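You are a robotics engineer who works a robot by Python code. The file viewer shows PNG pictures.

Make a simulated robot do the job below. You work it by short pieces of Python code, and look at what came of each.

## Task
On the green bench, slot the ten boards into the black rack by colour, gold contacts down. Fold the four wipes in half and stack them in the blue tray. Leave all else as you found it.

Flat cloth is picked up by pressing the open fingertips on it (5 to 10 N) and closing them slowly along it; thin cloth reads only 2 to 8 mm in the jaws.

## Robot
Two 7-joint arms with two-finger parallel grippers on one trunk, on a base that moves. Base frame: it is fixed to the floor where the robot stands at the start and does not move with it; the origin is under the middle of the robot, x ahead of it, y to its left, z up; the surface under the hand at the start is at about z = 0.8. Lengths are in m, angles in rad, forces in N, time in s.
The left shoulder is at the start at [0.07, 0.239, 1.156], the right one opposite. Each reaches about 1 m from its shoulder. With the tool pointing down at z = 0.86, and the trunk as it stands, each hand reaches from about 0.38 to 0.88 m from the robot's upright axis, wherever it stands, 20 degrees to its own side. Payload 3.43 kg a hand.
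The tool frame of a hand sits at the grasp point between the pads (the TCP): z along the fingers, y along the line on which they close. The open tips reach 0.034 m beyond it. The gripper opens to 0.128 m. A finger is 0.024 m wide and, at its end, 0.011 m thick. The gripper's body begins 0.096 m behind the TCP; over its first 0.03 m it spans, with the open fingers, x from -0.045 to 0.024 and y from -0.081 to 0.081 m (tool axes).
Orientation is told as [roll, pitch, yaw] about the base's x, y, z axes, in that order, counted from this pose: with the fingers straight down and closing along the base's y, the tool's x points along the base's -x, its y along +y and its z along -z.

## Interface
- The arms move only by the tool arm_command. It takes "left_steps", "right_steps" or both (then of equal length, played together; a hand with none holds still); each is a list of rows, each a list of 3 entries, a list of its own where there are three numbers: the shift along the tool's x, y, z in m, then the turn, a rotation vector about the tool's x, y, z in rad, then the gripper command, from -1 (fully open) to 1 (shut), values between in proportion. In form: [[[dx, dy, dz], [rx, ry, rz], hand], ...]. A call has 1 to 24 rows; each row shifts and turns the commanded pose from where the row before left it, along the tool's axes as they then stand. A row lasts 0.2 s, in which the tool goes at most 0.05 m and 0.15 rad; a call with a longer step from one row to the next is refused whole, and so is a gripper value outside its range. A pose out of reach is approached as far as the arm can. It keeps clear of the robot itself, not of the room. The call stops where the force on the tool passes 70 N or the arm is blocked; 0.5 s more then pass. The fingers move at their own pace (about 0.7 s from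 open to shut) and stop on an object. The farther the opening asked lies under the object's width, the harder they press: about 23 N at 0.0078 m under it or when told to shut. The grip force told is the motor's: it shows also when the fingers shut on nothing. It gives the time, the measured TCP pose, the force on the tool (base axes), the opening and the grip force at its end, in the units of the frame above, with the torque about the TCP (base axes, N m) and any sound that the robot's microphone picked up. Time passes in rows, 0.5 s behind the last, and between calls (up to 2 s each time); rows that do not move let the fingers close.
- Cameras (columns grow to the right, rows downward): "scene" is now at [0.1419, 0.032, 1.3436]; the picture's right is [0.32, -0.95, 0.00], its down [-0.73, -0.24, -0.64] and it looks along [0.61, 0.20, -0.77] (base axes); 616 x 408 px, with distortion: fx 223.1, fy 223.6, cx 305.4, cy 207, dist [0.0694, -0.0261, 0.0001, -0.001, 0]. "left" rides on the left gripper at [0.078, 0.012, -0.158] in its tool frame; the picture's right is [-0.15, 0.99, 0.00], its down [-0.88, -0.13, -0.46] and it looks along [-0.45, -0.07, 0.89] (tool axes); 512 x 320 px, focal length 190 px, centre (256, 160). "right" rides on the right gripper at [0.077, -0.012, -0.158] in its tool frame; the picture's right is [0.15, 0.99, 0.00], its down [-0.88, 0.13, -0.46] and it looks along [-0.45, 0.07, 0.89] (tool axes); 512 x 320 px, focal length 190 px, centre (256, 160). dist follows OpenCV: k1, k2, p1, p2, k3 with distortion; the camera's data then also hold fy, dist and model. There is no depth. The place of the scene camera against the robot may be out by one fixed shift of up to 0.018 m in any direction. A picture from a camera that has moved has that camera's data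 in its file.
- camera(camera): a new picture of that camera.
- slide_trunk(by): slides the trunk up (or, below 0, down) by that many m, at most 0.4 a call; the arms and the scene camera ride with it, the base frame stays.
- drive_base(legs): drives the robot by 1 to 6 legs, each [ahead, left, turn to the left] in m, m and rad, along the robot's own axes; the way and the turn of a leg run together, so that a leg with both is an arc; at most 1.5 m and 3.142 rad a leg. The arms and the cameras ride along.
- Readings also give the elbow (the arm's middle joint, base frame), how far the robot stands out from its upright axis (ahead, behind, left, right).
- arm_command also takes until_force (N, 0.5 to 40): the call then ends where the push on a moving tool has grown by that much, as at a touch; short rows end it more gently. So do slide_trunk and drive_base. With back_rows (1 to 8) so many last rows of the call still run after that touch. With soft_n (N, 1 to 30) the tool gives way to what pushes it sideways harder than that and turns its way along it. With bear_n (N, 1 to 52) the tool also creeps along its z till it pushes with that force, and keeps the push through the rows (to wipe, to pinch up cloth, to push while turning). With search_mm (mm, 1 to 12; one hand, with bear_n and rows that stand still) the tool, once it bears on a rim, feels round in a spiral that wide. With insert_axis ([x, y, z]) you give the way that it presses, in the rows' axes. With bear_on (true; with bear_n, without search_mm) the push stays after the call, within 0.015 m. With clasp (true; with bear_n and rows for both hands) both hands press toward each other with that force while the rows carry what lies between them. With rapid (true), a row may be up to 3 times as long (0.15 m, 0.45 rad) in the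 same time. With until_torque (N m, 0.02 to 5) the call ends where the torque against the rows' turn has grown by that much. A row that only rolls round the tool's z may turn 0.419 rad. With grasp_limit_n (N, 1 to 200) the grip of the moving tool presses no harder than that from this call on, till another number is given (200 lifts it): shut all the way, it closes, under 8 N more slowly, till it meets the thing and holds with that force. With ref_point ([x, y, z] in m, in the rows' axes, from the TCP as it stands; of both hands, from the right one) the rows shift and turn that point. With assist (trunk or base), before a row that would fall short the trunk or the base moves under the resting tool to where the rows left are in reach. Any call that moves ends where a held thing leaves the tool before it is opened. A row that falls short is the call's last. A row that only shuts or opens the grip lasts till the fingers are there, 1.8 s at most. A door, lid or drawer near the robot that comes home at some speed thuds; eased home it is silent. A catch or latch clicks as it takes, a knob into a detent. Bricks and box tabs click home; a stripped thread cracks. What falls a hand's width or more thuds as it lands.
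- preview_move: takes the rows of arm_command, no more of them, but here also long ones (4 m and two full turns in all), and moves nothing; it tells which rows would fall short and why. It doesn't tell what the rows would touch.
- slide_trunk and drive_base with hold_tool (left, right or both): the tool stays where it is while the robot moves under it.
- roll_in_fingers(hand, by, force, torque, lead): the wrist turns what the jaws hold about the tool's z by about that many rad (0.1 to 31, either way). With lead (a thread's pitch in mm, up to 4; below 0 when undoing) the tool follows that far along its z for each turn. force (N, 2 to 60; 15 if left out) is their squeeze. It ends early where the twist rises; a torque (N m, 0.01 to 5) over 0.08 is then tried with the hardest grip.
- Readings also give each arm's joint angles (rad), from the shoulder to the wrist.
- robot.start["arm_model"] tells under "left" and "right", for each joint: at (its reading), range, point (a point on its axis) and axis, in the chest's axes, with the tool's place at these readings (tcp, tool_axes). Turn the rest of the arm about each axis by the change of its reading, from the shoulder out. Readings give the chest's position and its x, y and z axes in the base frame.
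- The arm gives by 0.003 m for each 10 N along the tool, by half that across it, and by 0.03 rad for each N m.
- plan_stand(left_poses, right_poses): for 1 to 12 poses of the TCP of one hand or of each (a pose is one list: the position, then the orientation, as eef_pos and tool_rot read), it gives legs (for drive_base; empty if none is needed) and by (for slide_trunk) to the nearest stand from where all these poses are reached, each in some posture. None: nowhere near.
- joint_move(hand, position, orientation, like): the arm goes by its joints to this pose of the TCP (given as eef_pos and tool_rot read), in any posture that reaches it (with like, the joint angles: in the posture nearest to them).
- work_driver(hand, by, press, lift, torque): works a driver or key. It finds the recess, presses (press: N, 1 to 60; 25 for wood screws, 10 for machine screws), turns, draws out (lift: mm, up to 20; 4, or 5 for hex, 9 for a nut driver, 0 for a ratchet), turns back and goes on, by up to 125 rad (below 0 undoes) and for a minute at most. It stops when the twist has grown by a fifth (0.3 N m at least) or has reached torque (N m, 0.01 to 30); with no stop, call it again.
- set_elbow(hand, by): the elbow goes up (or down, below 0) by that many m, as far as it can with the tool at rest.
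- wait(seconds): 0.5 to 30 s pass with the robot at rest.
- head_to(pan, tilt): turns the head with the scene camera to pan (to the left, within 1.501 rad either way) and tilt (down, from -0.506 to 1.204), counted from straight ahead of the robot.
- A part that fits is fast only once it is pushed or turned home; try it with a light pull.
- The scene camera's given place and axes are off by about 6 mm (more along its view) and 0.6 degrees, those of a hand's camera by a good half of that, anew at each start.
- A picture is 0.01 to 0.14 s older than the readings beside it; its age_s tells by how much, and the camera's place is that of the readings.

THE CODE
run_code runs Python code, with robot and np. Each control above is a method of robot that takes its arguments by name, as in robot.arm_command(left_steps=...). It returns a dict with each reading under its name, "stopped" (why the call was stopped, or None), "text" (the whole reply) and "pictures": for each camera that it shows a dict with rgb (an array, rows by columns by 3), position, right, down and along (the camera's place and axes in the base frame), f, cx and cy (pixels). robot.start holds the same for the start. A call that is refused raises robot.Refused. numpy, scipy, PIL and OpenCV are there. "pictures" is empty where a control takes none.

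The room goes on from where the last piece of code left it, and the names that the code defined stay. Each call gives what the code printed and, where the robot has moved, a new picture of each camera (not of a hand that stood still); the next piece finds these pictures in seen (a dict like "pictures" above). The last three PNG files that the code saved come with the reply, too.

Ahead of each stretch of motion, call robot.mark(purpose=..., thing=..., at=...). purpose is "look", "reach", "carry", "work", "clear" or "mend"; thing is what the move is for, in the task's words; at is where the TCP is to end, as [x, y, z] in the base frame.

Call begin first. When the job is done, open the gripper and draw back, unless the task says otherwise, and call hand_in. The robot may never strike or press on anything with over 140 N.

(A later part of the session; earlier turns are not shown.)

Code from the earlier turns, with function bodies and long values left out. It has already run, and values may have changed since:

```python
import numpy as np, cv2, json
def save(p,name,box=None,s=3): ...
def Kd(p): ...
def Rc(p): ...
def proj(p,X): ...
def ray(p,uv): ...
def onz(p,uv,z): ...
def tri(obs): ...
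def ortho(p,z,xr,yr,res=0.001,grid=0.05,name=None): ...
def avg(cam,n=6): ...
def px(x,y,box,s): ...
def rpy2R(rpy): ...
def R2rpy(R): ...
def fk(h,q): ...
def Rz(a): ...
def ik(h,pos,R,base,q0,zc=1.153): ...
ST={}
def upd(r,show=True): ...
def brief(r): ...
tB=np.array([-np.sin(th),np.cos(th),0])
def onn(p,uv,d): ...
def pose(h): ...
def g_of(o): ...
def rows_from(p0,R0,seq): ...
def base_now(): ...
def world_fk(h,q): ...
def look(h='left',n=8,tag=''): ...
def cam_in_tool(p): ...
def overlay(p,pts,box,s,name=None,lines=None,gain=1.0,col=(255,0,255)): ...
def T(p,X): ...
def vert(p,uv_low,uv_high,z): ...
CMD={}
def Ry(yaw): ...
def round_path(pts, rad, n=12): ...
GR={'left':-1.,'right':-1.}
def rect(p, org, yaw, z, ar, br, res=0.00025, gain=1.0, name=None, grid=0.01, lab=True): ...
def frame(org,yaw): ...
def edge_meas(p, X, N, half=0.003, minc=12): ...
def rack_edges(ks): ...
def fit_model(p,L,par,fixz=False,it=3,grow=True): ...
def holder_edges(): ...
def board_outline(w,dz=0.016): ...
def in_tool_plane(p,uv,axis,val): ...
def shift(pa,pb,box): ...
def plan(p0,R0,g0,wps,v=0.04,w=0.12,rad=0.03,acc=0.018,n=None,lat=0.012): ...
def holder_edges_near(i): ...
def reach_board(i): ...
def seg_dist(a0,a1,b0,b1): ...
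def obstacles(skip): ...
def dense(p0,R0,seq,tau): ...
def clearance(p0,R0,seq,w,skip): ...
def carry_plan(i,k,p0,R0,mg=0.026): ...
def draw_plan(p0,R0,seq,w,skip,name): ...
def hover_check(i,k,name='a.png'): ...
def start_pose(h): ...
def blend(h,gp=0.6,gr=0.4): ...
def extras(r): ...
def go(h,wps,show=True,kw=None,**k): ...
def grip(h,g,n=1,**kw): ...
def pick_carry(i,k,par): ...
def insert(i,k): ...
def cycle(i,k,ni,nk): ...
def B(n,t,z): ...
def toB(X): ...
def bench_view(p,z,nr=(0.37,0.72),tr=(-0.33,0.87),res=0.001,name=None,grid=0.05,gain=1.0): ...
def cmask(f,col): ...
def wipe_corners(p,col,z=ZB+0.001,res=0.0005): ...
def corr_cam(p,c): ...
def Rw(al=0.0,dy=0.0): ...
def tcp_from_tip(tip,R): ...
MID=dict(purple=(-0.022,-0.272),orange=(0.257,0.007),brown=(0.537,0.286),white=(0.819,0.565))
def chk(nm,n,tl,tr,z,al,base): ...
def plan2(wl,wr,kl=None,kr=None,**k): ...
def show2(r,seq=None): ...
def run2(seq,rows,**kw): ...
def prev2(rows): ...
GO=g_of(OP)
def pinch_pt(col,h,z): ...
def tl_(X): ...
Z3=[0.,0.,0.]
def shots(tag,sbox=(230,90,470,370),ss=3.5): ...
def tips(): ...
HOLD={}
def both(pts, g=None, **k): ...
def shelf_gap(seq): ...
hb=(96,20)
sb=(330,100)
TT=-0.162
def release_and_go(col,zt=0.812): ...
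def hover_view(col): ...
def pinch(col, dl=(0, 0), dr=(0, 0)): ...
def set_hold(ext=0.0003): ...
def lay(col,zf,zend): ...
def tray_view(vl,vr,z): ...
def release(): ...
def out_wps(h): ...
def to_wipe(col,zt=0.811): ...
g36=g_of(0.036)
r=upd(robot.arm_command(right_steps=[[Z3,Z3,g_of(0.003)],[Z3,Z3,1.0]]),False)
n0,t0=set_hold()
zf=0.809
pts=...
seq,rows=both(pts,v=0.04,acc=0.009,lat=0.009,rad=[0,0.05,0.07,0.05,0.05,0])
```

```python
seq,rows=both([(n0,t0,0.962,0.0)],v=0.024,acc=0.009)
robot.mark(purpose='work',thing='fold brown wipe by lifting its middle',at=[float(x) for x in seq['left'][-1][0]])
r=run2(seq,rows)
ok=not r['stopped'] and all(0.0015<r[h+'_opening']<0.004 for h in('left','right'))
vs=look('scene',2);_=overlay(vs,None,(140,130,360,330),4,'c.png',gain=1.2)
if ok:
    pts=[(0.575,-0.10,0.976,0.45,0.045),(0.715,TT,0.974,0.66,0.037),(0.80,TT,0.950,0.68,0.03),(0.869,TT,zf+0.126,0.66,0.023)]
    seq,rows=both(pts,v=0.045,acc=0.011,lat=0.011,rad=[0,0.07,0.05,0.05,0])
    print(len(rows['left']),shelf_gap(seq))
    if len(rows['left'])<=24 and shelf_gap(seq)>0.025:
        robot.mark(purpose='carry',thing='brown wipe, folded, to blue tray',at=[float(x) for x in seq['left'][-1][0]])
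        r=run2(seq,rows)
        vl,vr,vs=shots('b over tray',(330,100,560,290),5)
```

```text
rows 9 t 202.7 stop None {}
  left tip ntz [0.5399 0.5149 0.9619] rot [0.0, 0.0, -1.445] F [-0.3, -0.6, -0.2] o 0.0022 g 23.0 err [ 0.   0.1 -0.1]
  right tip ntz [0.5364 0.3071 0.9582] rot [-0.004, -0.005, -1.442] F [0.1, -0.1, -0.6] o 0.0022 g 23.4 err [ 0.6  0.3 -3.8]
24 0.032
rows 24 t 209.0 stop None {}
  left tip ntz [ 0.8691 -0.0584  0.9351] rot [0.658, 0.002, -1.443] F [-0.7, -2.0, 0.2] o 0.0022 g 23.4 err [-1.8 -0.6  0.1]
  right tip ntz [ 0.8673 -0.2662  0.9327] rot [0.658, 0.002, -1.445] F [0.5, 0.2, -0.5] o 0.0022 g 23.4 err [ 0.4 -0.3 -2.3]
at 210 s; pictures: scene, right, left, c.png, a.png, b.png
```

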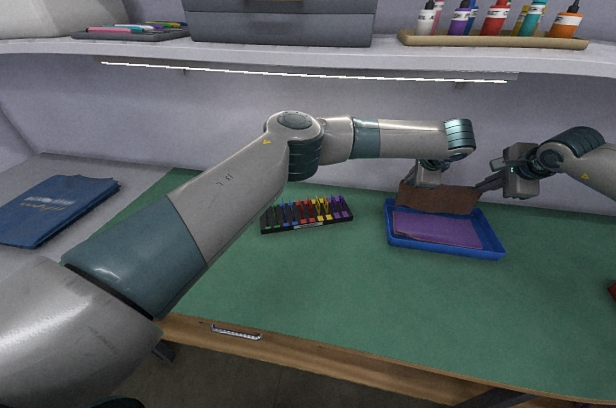

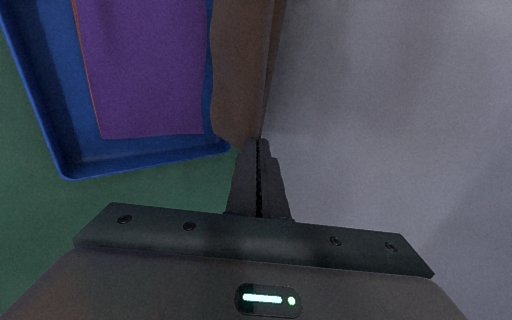

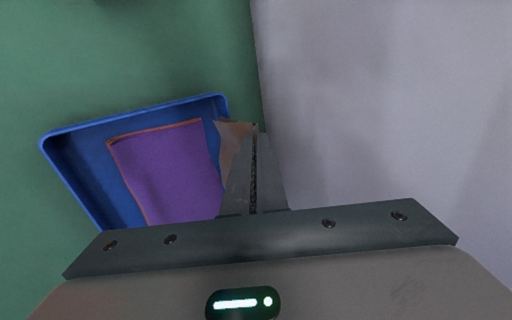

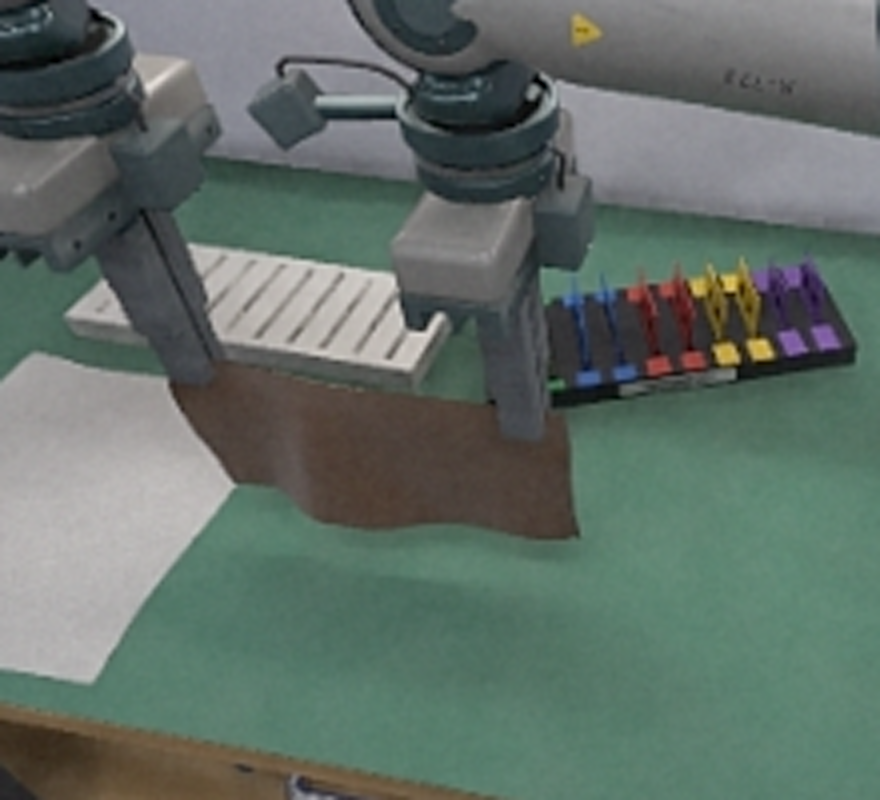

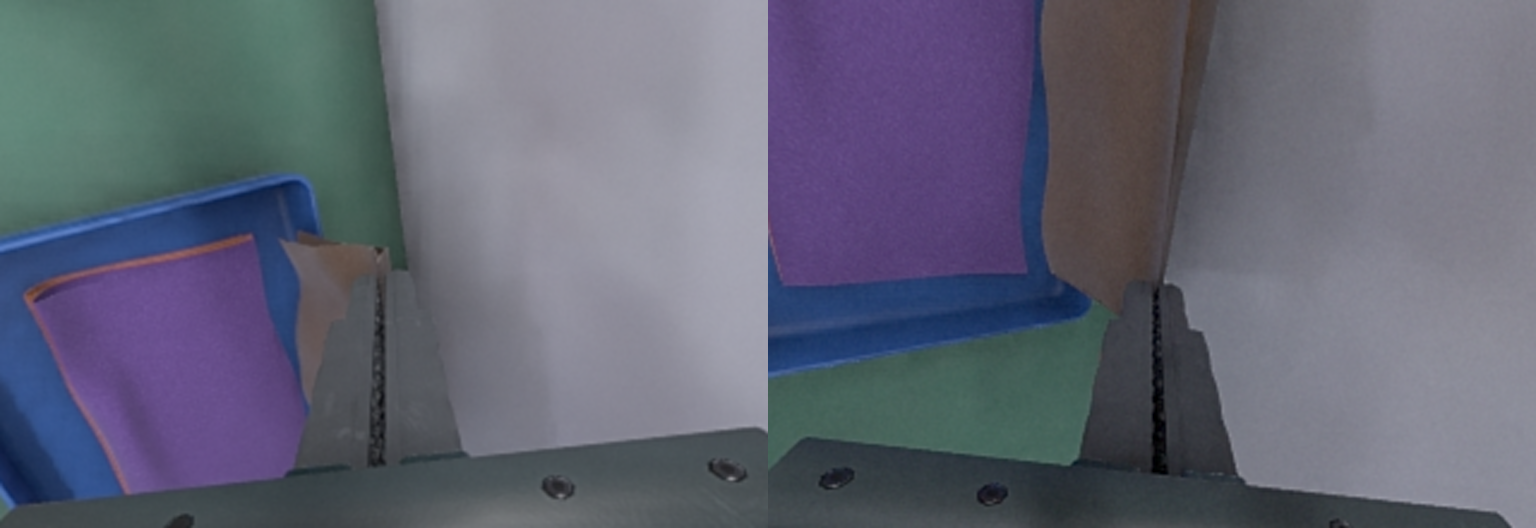

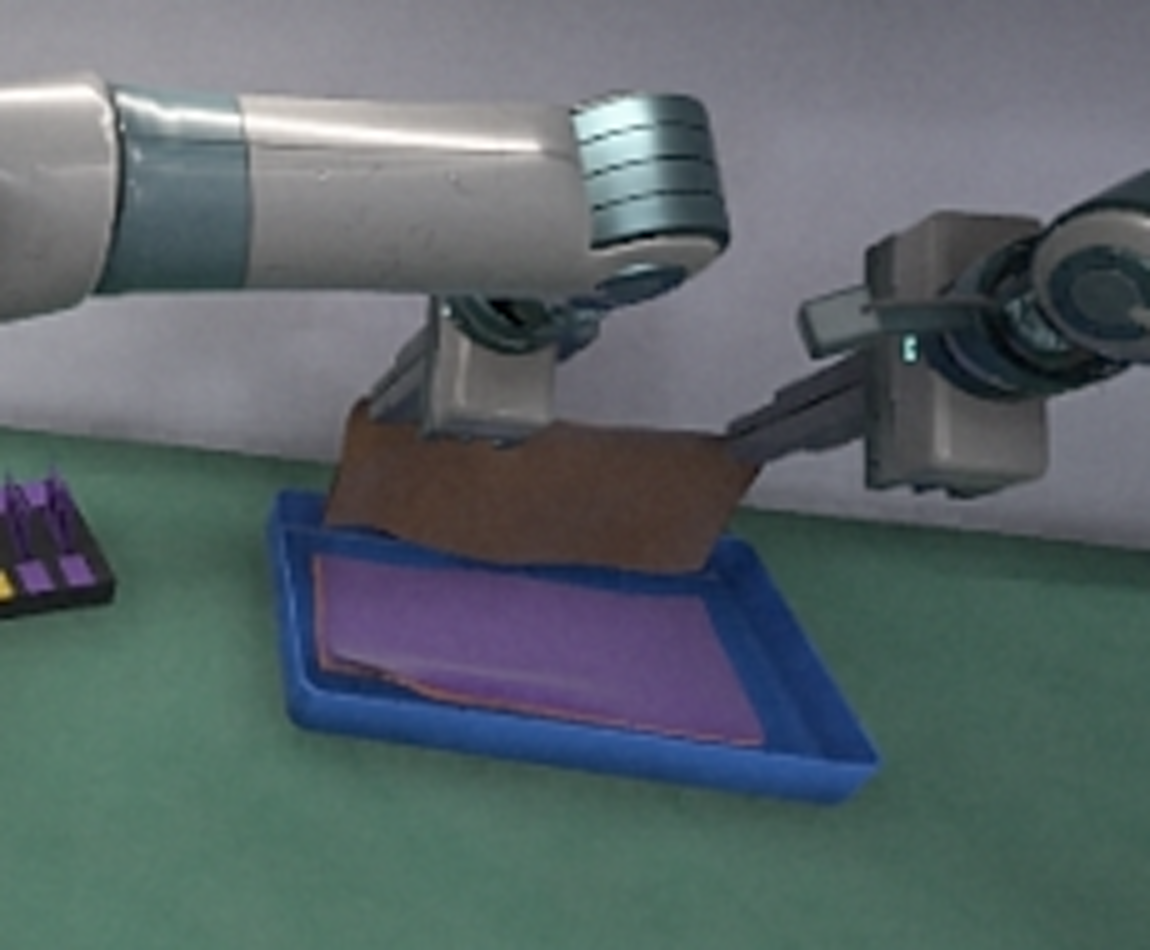

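```python
for nm,ob in [('fold left',[(vl,px(32,303,hb,2.4)),(vs,px(333,658,sb,5))]),('fold right',[(vr,px(783-768,284,hb,2.4)),(vs,px(764,741,sb,5))]),('free left',[(vl,px(252,240,hb,2.4)),(vs,px(318,556,sb,5))]),('free right',[(vr,px(1027-768,272,hb,2.4)),(vs,px(704,600,sb,5))])]:
    X_,res=tri(ob);print(nm,toB(X_),res)
TT=-0.161
vl,vr,vs=lay('brown',0.808,0.823)
```

```text
fold left [[ 0.7413 -0.0387  0.825 ]] [array([-0.53, -1.55]), array([0.62, 0.05])]
fold right [[ 0.7371 -0.2897  0.8076]] [array([ 0.69, -2.67]), array([1.41, 0.22])]
free left [[ 0.8609 -0.045   0.8073]] [array([-0.1 , -0.57]), array([0.26, 0.03])]
free right [[ 0.865  -0.2986  0.8045]] [array([ 0.49, -1.1 ]), array([0.69, 0.19])]
rows 14 t 213.3 stop None {}
  left tip ntz [ 0.7549 -0.0576  0.8233] rot [0.497, 0.0, -1.445] F [-0.1, -0.7, 0.3] o 0.0022 g 23.1 err [ 0.  -0.3  0.4]
  right tip ntz [ 0.753  -0.2648  0.8229] rot [0.501, -0.005, -1.445] F [1.1, 0.0, -0.3] o 0.0022 g 23.1 err [-0.1  0.1 -0.1]
at 213 s; pictures: scene, right, left, a.png, b.png, c.png
```

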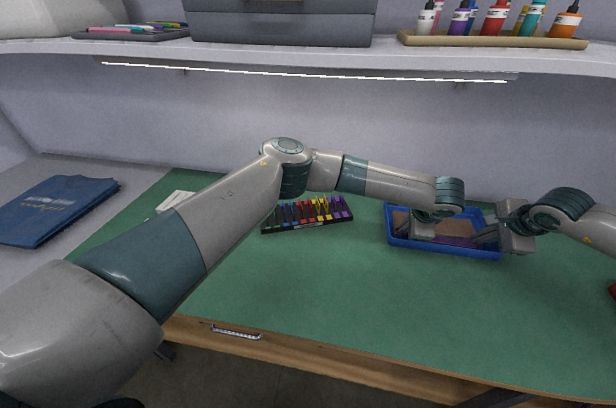

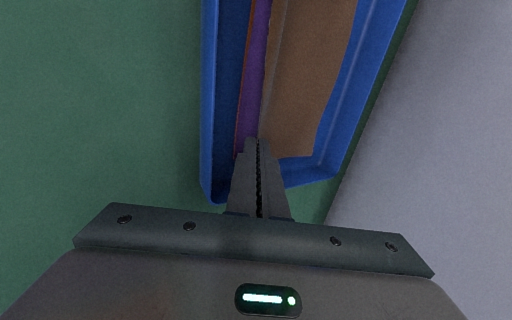

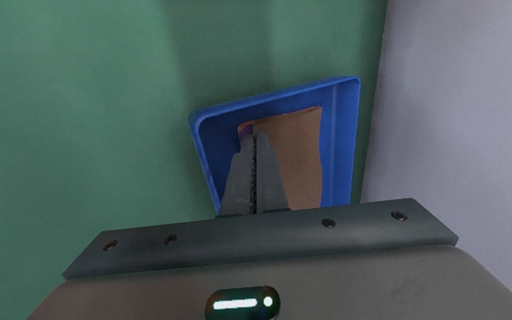

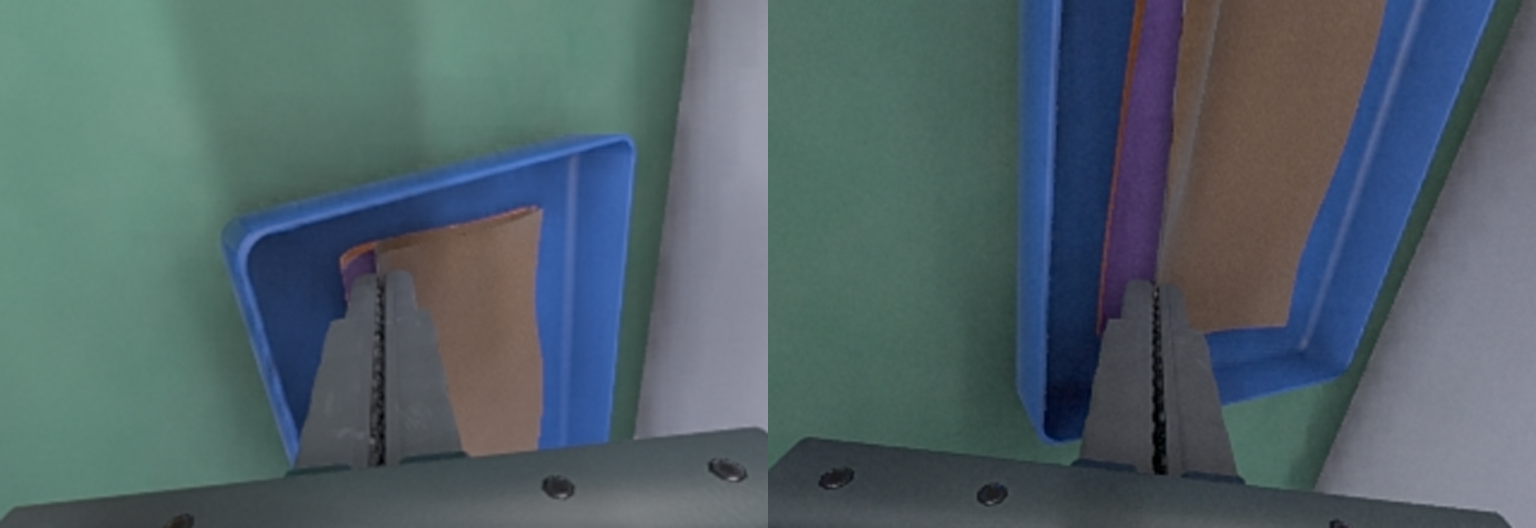

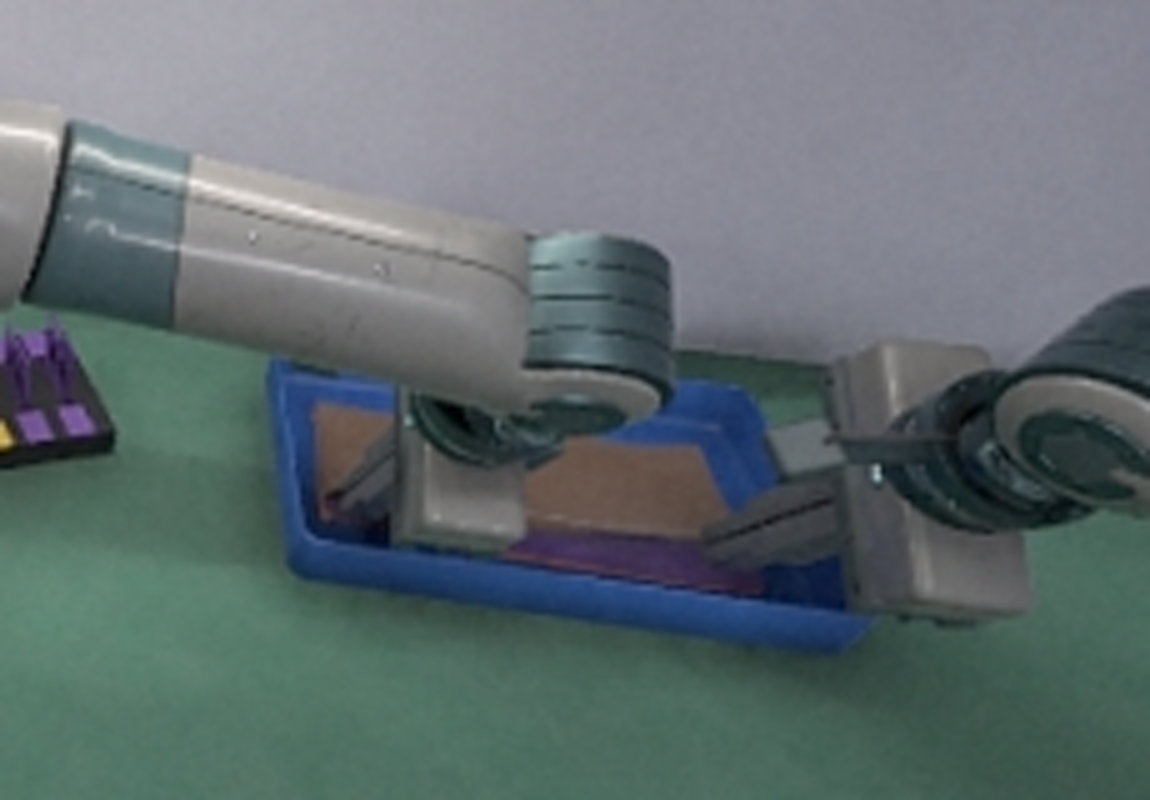

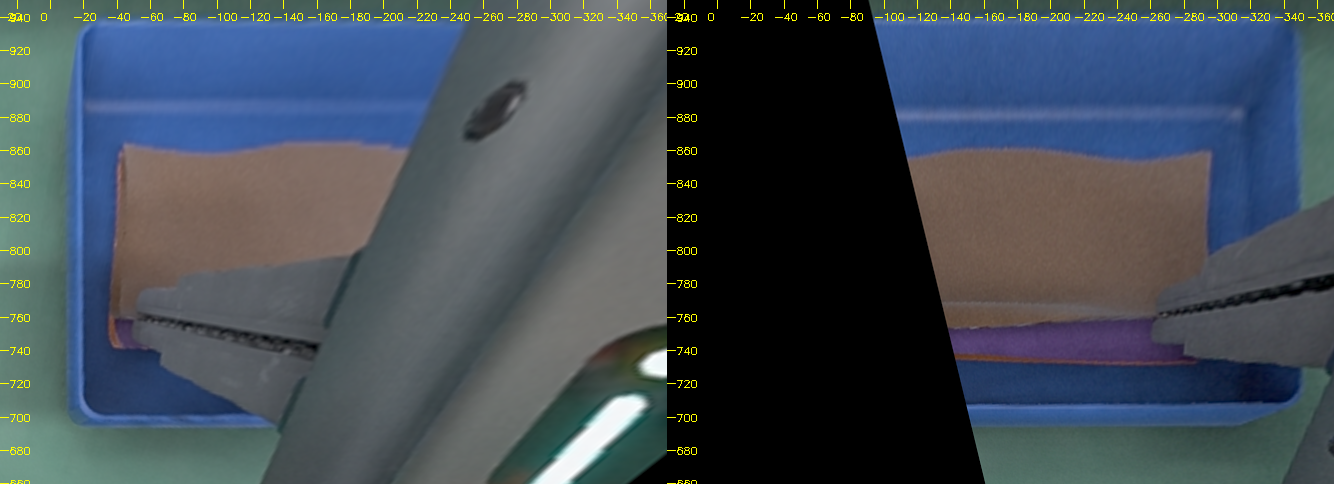

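```python
MID['white']=(0.819,0.5645);NM={'left':0.5435,'right':0.534}
SH=0.28
if release():
    W={};tp=tips()
    for h in('left','right'):
        t=tp[h][1];tg=pinch_pt('white',h,0.85)-SH*tB;tt=toB(tg)[0][1]
        W[h]=out_wps(h)+[(tcp_from_tip(B(0.60,t+0.3*(tt-t),0.89),Rw(0.25)),Rw(0.25),0.5),(tg,Rw(0),GO)]
    seq,rows=plan2(W['left'],W['right'],v=0.048,rad=[0,0.008,0.02,0.06,0],acc=0.016)
    robot.mark(purpose='reach',thing='white wipe',at=[float(x) for x in pinch_pt('white','left',0.801)])
    r=run2(seq,rows)
    if not r['stopped']:
        r=upd(robot.drive_base(legs=[[float(SH*tB[0]),float(SH*tB[1]),0.0]]),False);show2(r);print(r['robot x, y, heading']);CMD.clear()
        vl,vr,vs=hover_view('white')
```

```text
t 213.8 stop None {'left_mean force': [-0.41, -0.83, 0.15], 'right_mean force': [0.96, -0.28, -0.2]}
  left tip ntz [ 0.7544 -0.057   0.823 ] rot [0.497, 0.002, -1.445] F [-0.7, -1.1, 0.2] o 0.014 g 0.1 
  right tip ntz [ 0.7525 -0.2651  0.8223] rot [0.499, -0.004, -1.445] F [1.0, -0.6, -0.3] o 0.014 g 0.1 
rows 20 t 219.2 stop None {}
  left tip ntz [0.5452 0.5173 0.8482] rot [0.005, -0.003, -1.445] F [-0.3, -0.2, 0.2] o 0.0497 g 0.0 err [ 1.4  0.6 -1.8]
  right tip ntz [0.5338 0.3069 0.8495] rot [0.0, -0.004, -1.445] F [-0.3, -1.1, -0.4] o 0.049 g 0.1 err [-0.3  0.5 -0.5]
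t 221.7 stop None {}
  left tip ntz [0.5446 0.7983 0.8478] rot [0.005, -0.003, -1.445] F [0.1, -0.2, 0.0] o 0.0497 g 0.0 
  right tip ntz [0.5336 0.5879 0.849 ] rot [0.0, -0.004, -1.443] F [0.6, -0.9, 0.0] o 0.049 g 0.0 
[-0.0031, 0.4343, 0.004]
at 222 s; pictures: scene, right, left, a.png
```

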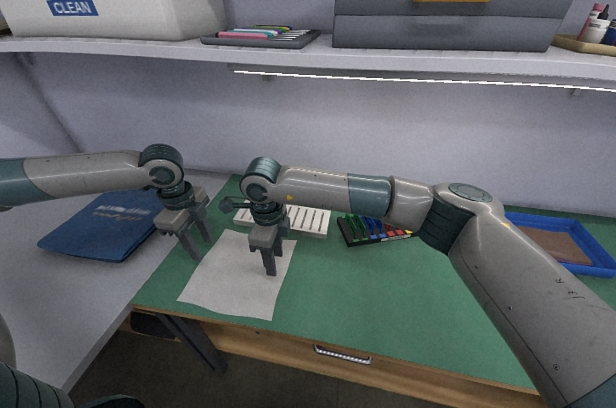

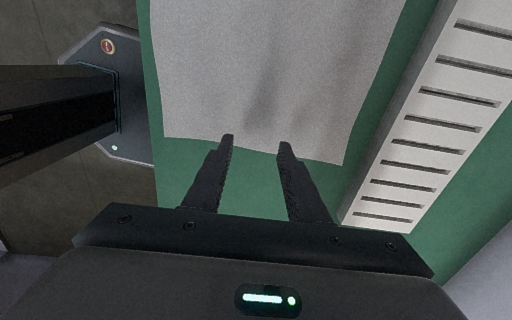

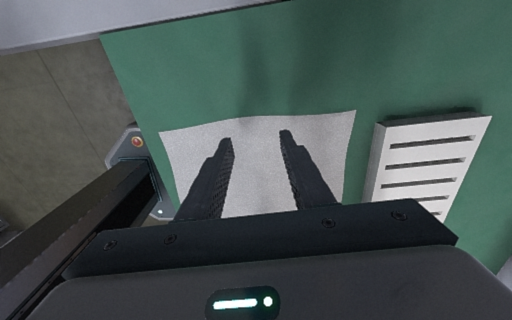

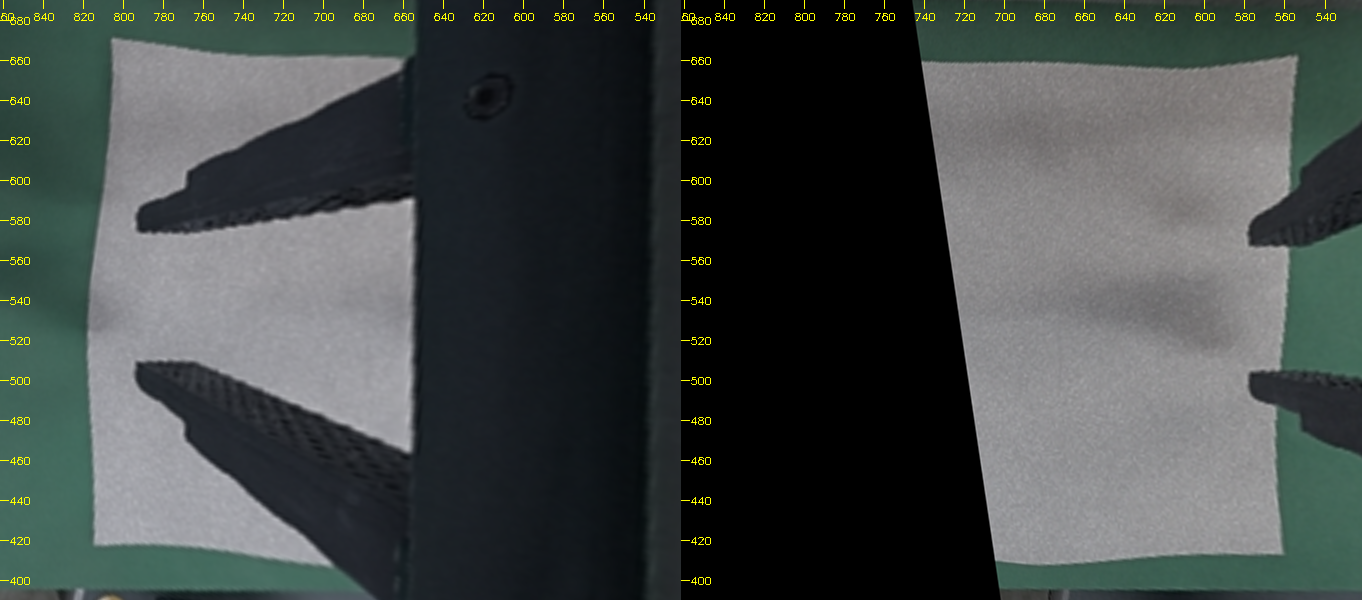

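```python
MID['white']=(0.8175,0.5645);NM={'left':0.5437,'right':0.5348}
seq,rows=plan2([(pinch_pt('white','left',0.810),Rw(0),GO)],[(pinch_pt('white','right',0.810),Rw(0),GO)],v=0.018,acc=0.012)
robot.mark(purpose='reach',thing='white wipe',at=[float(x) for x in pinch_pt('white','left',0.801)])
r=run2(seq,rows)
rows=[[[0,0,0.004],Z3,GO],[[0,0,0.002],Z3,GO]]+[[Z3,Z3,GO]]*3
r=upd(robot.arm_command(left_steps=rows,right_steps=rows,bear_n=7),False);show2(r)
if not r['stopped'] and min(r['left_contact_force'][2],r['right_contact_force'][2])>4.5:
    robot.mark(purpose='work',thing='pinch white wipe along its middle',at=ST['left_eef_pos'])
    rows=[[[0,0,0.00005],Z3,g_of(o)] for o in(0.045,0.040,0.035,0.030,0.025,0.020,0.015,0.010,0.005,0.0)]+[[Z3,Z3,1.0]]*2
    r=upd(robot.arm_command(left_steps=rows,right_steps=rows,bear_n=7),False);show2(r)
vl,vr,vs=shots('w pinched',(150,190,340,340),5)
```

```text
rows 4 t 222.9 stop None {}
  left tip ntz [0.544  0.7948 0.8102] rot [0.005, -0.003, -1.445] F [0.0, 0.1, 0.2] o 0.0497 g 0.0 err [ 0.2 -0.6  0.2]
  right tip ntz [0.535  0.5861 0.8102] rot [0.0, -0.004, -1.443] F [0.7, -1.2, -0.9] o 0.049 g 0.0 err [ 0.2 -0.3  0.2]
t 224.3 stop None {'left_mean force': [0.03, 1.46, 7.7], 'right_mean force': [0.38, -1.67, 8.68]}
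  left tip ntz [0.544  0.7948 0.8013] rot [0.0, 0.002, -1.447] F [-0.8, 1.0, 9.1] o 0.0497 g 0.0 
  right tip ntz [0.535  0.5858 0.8012] rot [0.0, -0.004, -1.443] F [0.4, -2.1, 7.6] o 0.049 g 0.1 
t 231.2 stop None {'left_mean force': [-0.11, 0.36, 7.27], 'right_mean force': [0.73, -2.51, 6.59]}
  left tip ntz [0.5439 0.794  0.8014] rot [0.002, 0.002, -1.445] F [-0.2, 0.4, 6.7] o 0.0022 g 23.2 
  right tip ntz [0.5351 0.5857 0.8012] rot [0.0, -0.004, -1.44] F [0.6, -2.5, 7.3] o 0.0022 g 22.6
at 231 s; pictures: scene, right, left, a.png, b.png
```

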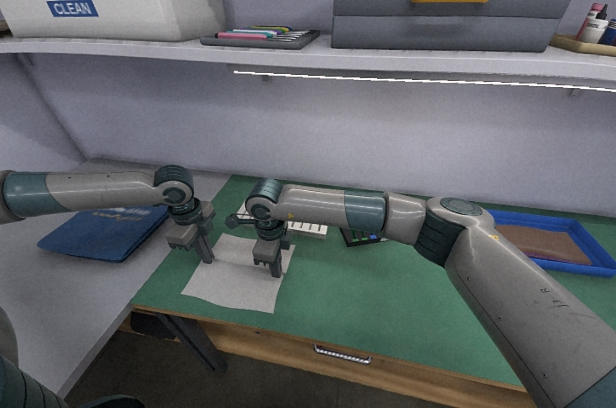

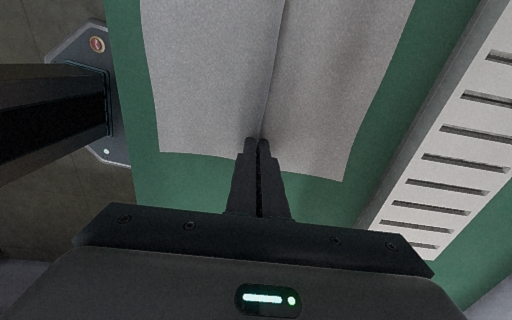

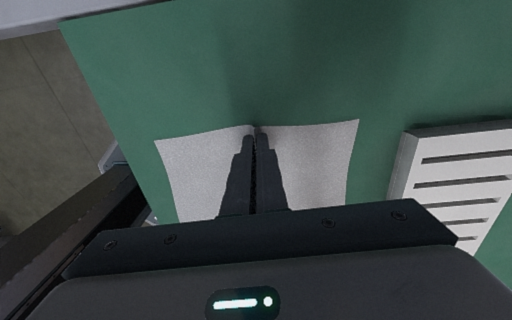

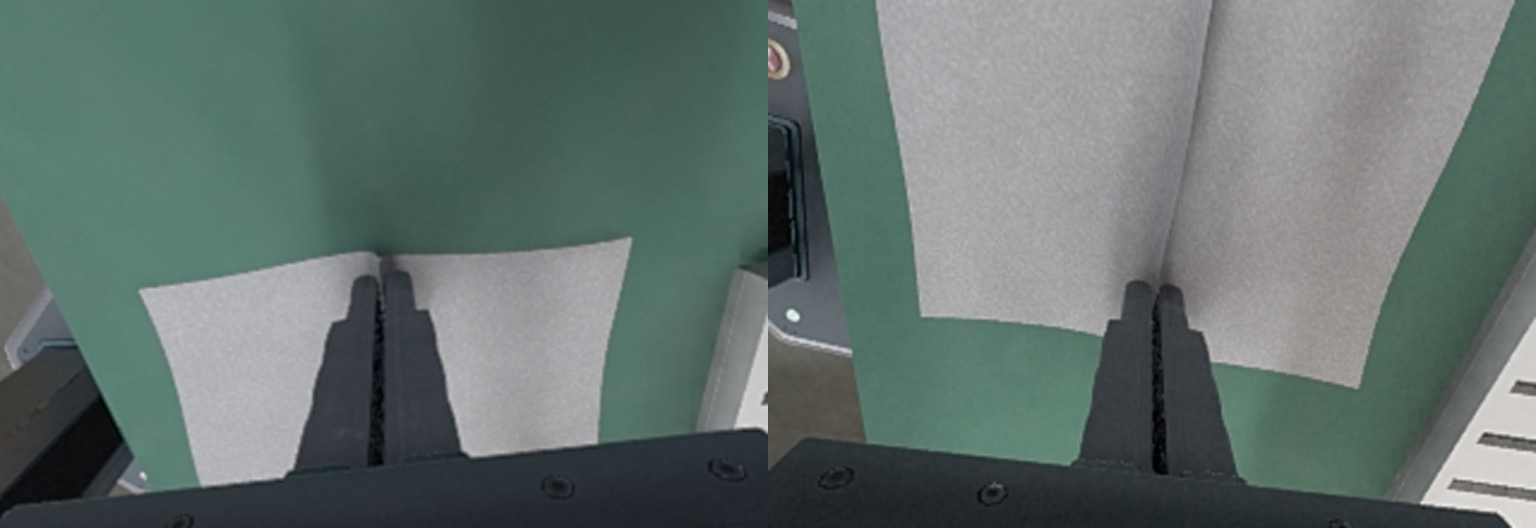

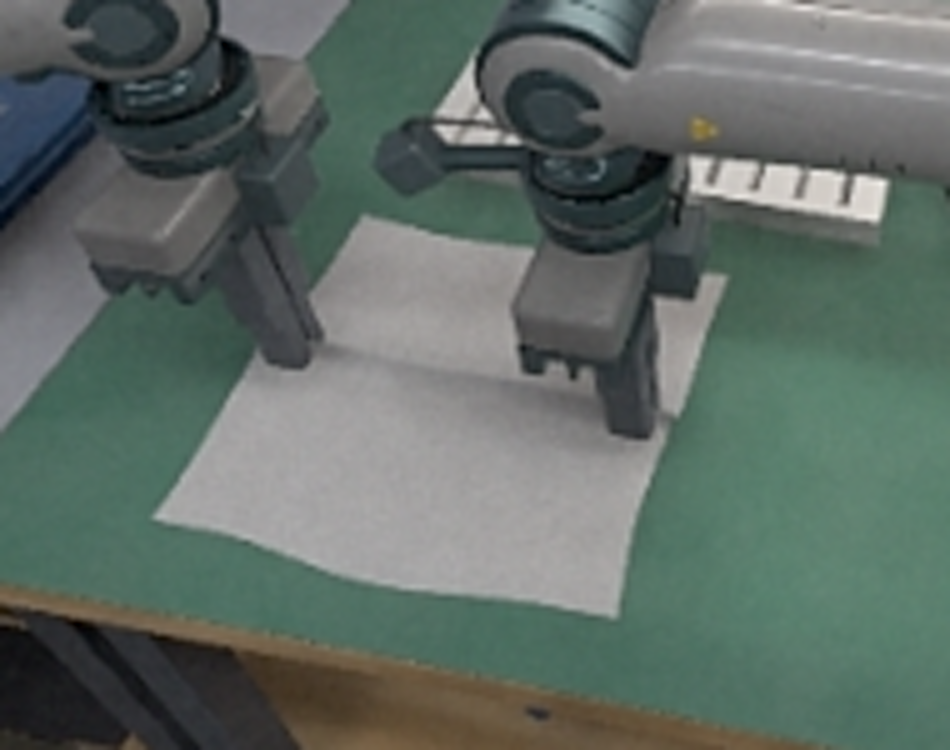

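```python
GR.update(left=1.,right=1.)
for h in('left','right'): CMD[h]=(pose(h)[0]-[0,0,0.0003*max(ST[h+'_contact_force'][2],0)],Rw(0))
n0,t0=set_hold(0.0002)
seq,rows=both([(n0,t0,0.962,0.0)],v=0.024,acc=0.009)
robot.mark(purpose='work',thing='fold white wipe by lifting its middle',at=[float(x) for x in seq['left'][-1][0]])
r=run2(seq,rows)
held=lambda r: not r['stopped'] and all(0.0015<r[h+'_opening']<0.004 for h in('left','right'))
zf=0.811
if held(r):
    robot.mark(purpose='carry',thing='white wipe, folded, to blue tray',at=[float(x) for x in tcp_from_tip(B(0.869,TT+HOLD['half'],zf+0.126),Rw(0.66))])
    bx_,by_,bh=base_now();d=Rz(bh).T@np.array([0.0366-bx_,0.1607-by_,0])
    r=upd(robot.drive_base(legs=[[float(d[0]),float(d[1]),0.0]]),False);show2(r);print(r['robot x, y, heading']);CMD.clear()
    vs=look('scene',2);_=overlay(vs,None,(140,130,360,330),4,'c.png',gain=1.2)
    if held(r):
        set_hold(0.0)
        pts=[(0.575,-0.10,0.978,0.45,0.045),(0.715,TT,0.976,0.66,0.037),(0.80,TT,0.952,0.68,0.03),(0.869,TT,zf+0.126,0.66,0.023)]
        seq,rows=both(pts,v=0.045,acc=0.011,lat=0.011,rad=[0,0.07,0.05,0.05,0])
        print(len(rows['left']),shelf_gap(seq))
        if len(rows['left'])<=24 and shelf_gap(seq)>0.025:
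            r=run2(seq,rows)
            vl,vr,vs=shots('w over tray',(330,100,560,290),5)
```

```text
rows 9 t 233.5 stop None {}
  left tip ntz [0.5416 0.7948 0.9612] rot [0.0, 0.0, -1.445] F [-0.1, -0.9, -0.1] o 0.0022 g 22.7 err [ 0.1  0.5 -0.8]
  right tip ntz [0.5372 0.5855 0.9611] rot [-0.002, -0.002, -1.442] F [0.3, -0.7, -0.9] o 0.0022 g 22.6 err [-0.2  0.1 -0.9]
t 236.2 stop None {}
  left tip ntz [0.5457 0.5141 0.9616] rot [0.0, 0.002, -1.447] F [-0.1, -0.9, 0.5] o 0.0022 g 22.7 
  right tip ntz [0.5412 0.3048 0.961 ] rot [-0.002, 0.0, -1.443] F [0.1, -0.2, -0.7] o 0.0022 g 22.7 
[0.0386, 0.16, 0.0]
24 0.03
rows 24 t 243.2 stop None {}
  left tip ntz [ 0.8704 -0.056   0.9375] rot [0.658, 0.004, -1.445] F [-1.0, -1.7, -0.3] o 0.0022 g 23.4 err [-0.6  0.2  0.5]
  right tip ntz [ 0.8664 -0.2654  0.937 ] rot [0.661, 0.0, -1.447] F [0.6, 0.1, -0.7] o 0.0022 g 23.1 err [-0.6  0.3 -0.1]
at 243 s; pictures: scene, right, left, c.png, a.png, b.png
```

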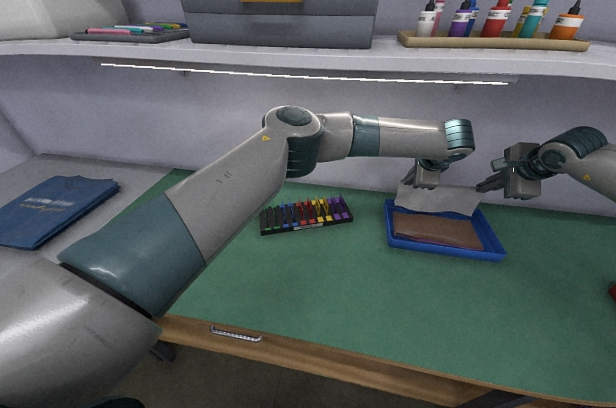

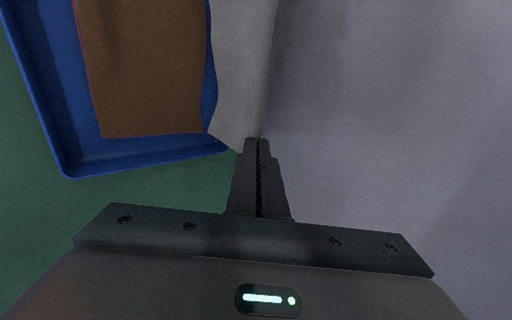

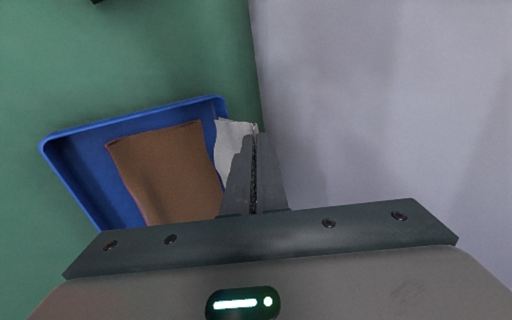

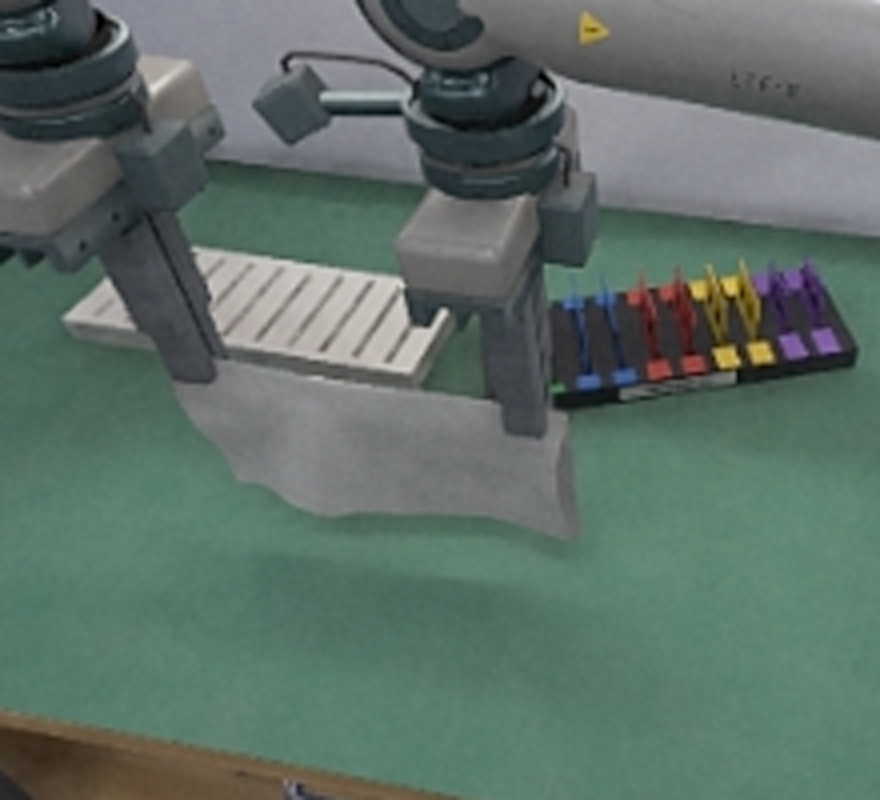

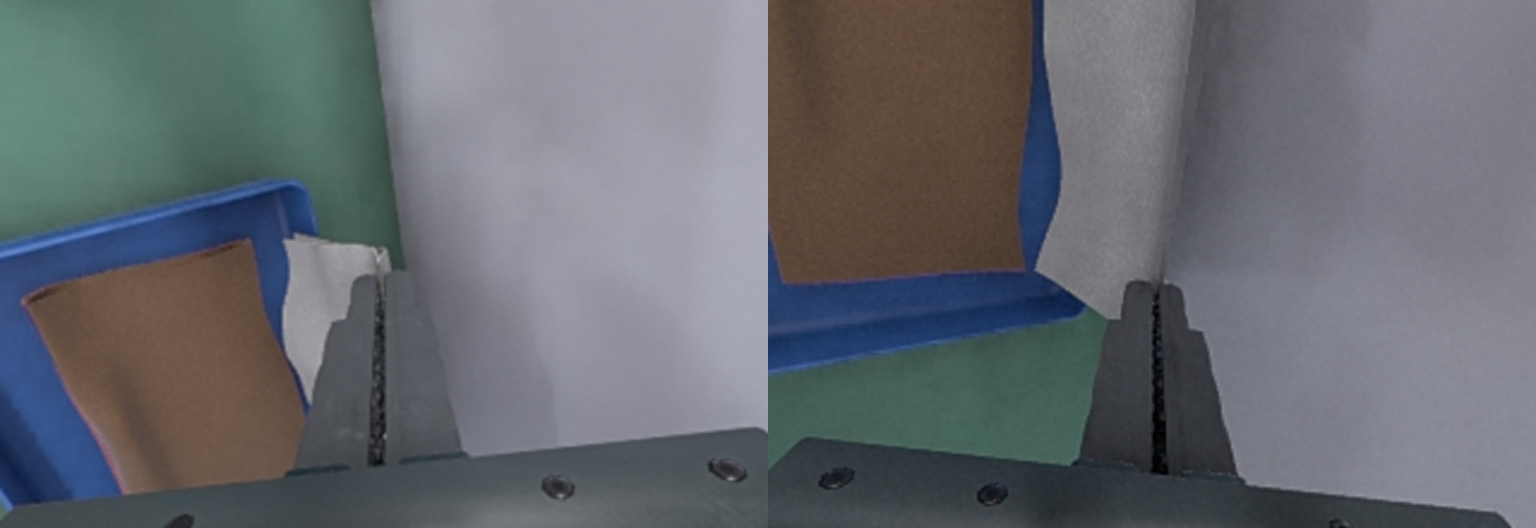

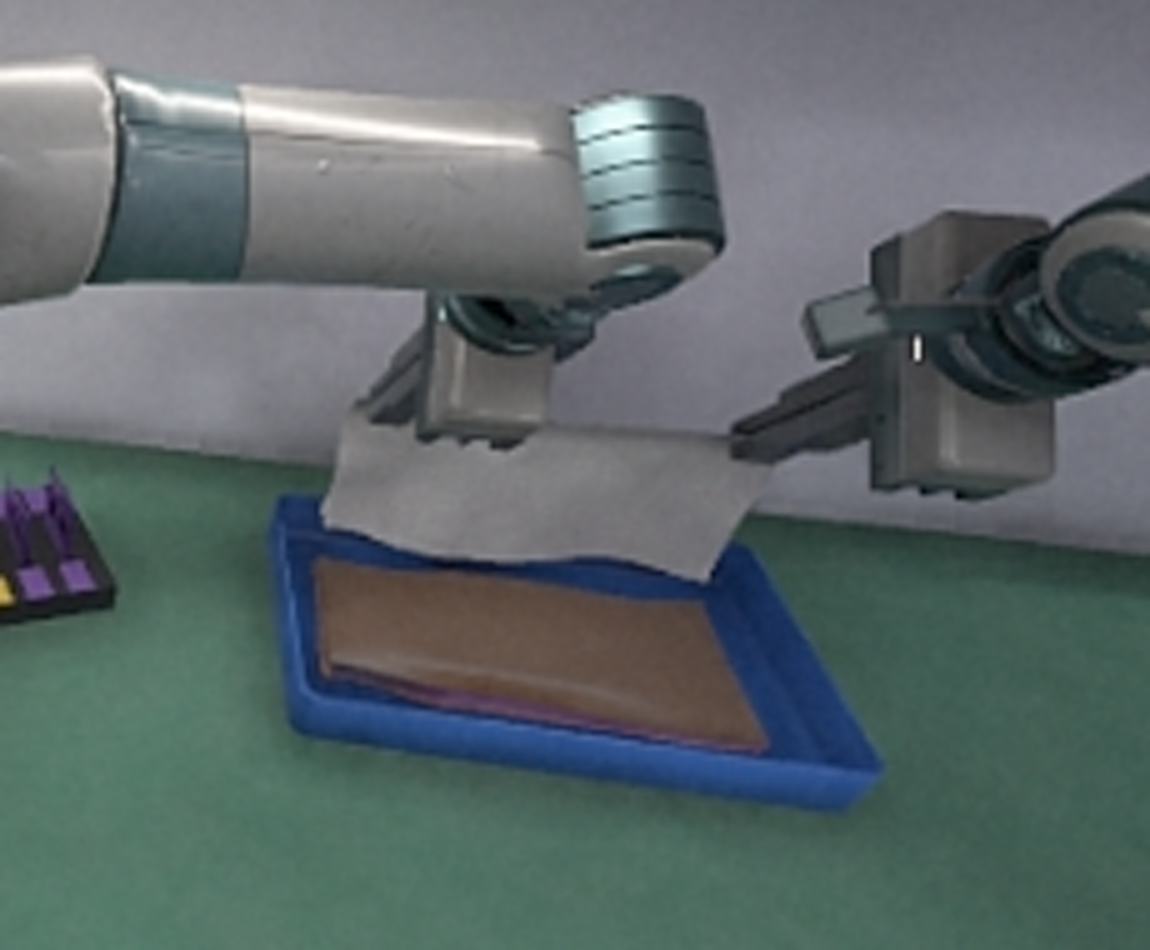

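```python
for nm,ob in [('fold left',[(vl,px(27,303,hb,2.4)),(vs,px(330,665,sb,5))]),('free left',[(vl,px(249,240,hb,2.4)),(vs,px(316,557,sb,5))]),('free right',[(vr,px(1024-768,268,hb,2.4)),(vs,px(704,601,sb,5))]),('white right',[(vr,px(1036-768,269,hb,2.4)),(vs,px(708,582,sb,5))]),('white left',[(vl,px(285,239,hb,2.4)),(vs,px(321,527,sb,5))])]:
    X_,res=tri(ob);print(nm,toB(X_),res)
zf=0.811
for h in('left','right'): blend(h,0.8,0.3)
tp=tips();HOLD.update(half=(tp['left'][1]-tp['right'][1])/2-0.0002,dn=0.001)
pts=[(0.871,TT,zf+0.111,0.66),(0.850,TT,zf+0.103,0.64),(0.822,TT,zf+0.086,0.60)]
seq,rows=both(pts,v=0.014,acc=0.006,lat=0.006,rad=0.01)
robot.mark(purpose='carry',thing='lay white wipe on the stack in blue tray',at=[float(x) for x in tcp_from_tip(B(0.754,TT+HOLD['half'],0.826),Rw(0.5))])
r=run2(seq,rows)
vl,vr,vs=shots('w half laid',(330,130,560,290),5)
```

```text
fold left [[ 0.7408 -0.036   0.8242]] [array([-0.45, -1.3 ]), array([0.53, 0.04])]
free left [[ 0.8595 -0.0413  0.8122]] [array([-0.07, -0.37]), array([0.17, 0.02])]
free right [[ 0.8615 -0.2936  0.8113]] [array([ 0.57, -1.23]), array([0.77, 0.23])]
white right [[ 0.8619 -0.2886  0.828 ]] [array([ 0.54, -1.12]), array([0.68, 0.2 ])]
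white left [[ 0.8777 -0.0437  0.8257]] [array([-0.12, -0.68]), array([0.31, 0.03])]
rows 7 t 245.3 stop None {}
  left tip ntz [ 0.823  -0.0559  0.8971] rot [0.602, -0.002, -1.443] F [-0.4, -1.2, 0.0] o 0.0022 g 23.2 err [-0.1  0.7  0. ]
  right tip ntz [ 0.8211 -0.2645  0.8967] rot [0.597, -0.002, -1.44] F [0.1, 0.2, -0.1] o 0.0022 g 22.9 err [ 0.1  1.  -0.3]
at 245 s; pictures: scene, right, left, a.png, b.png
```

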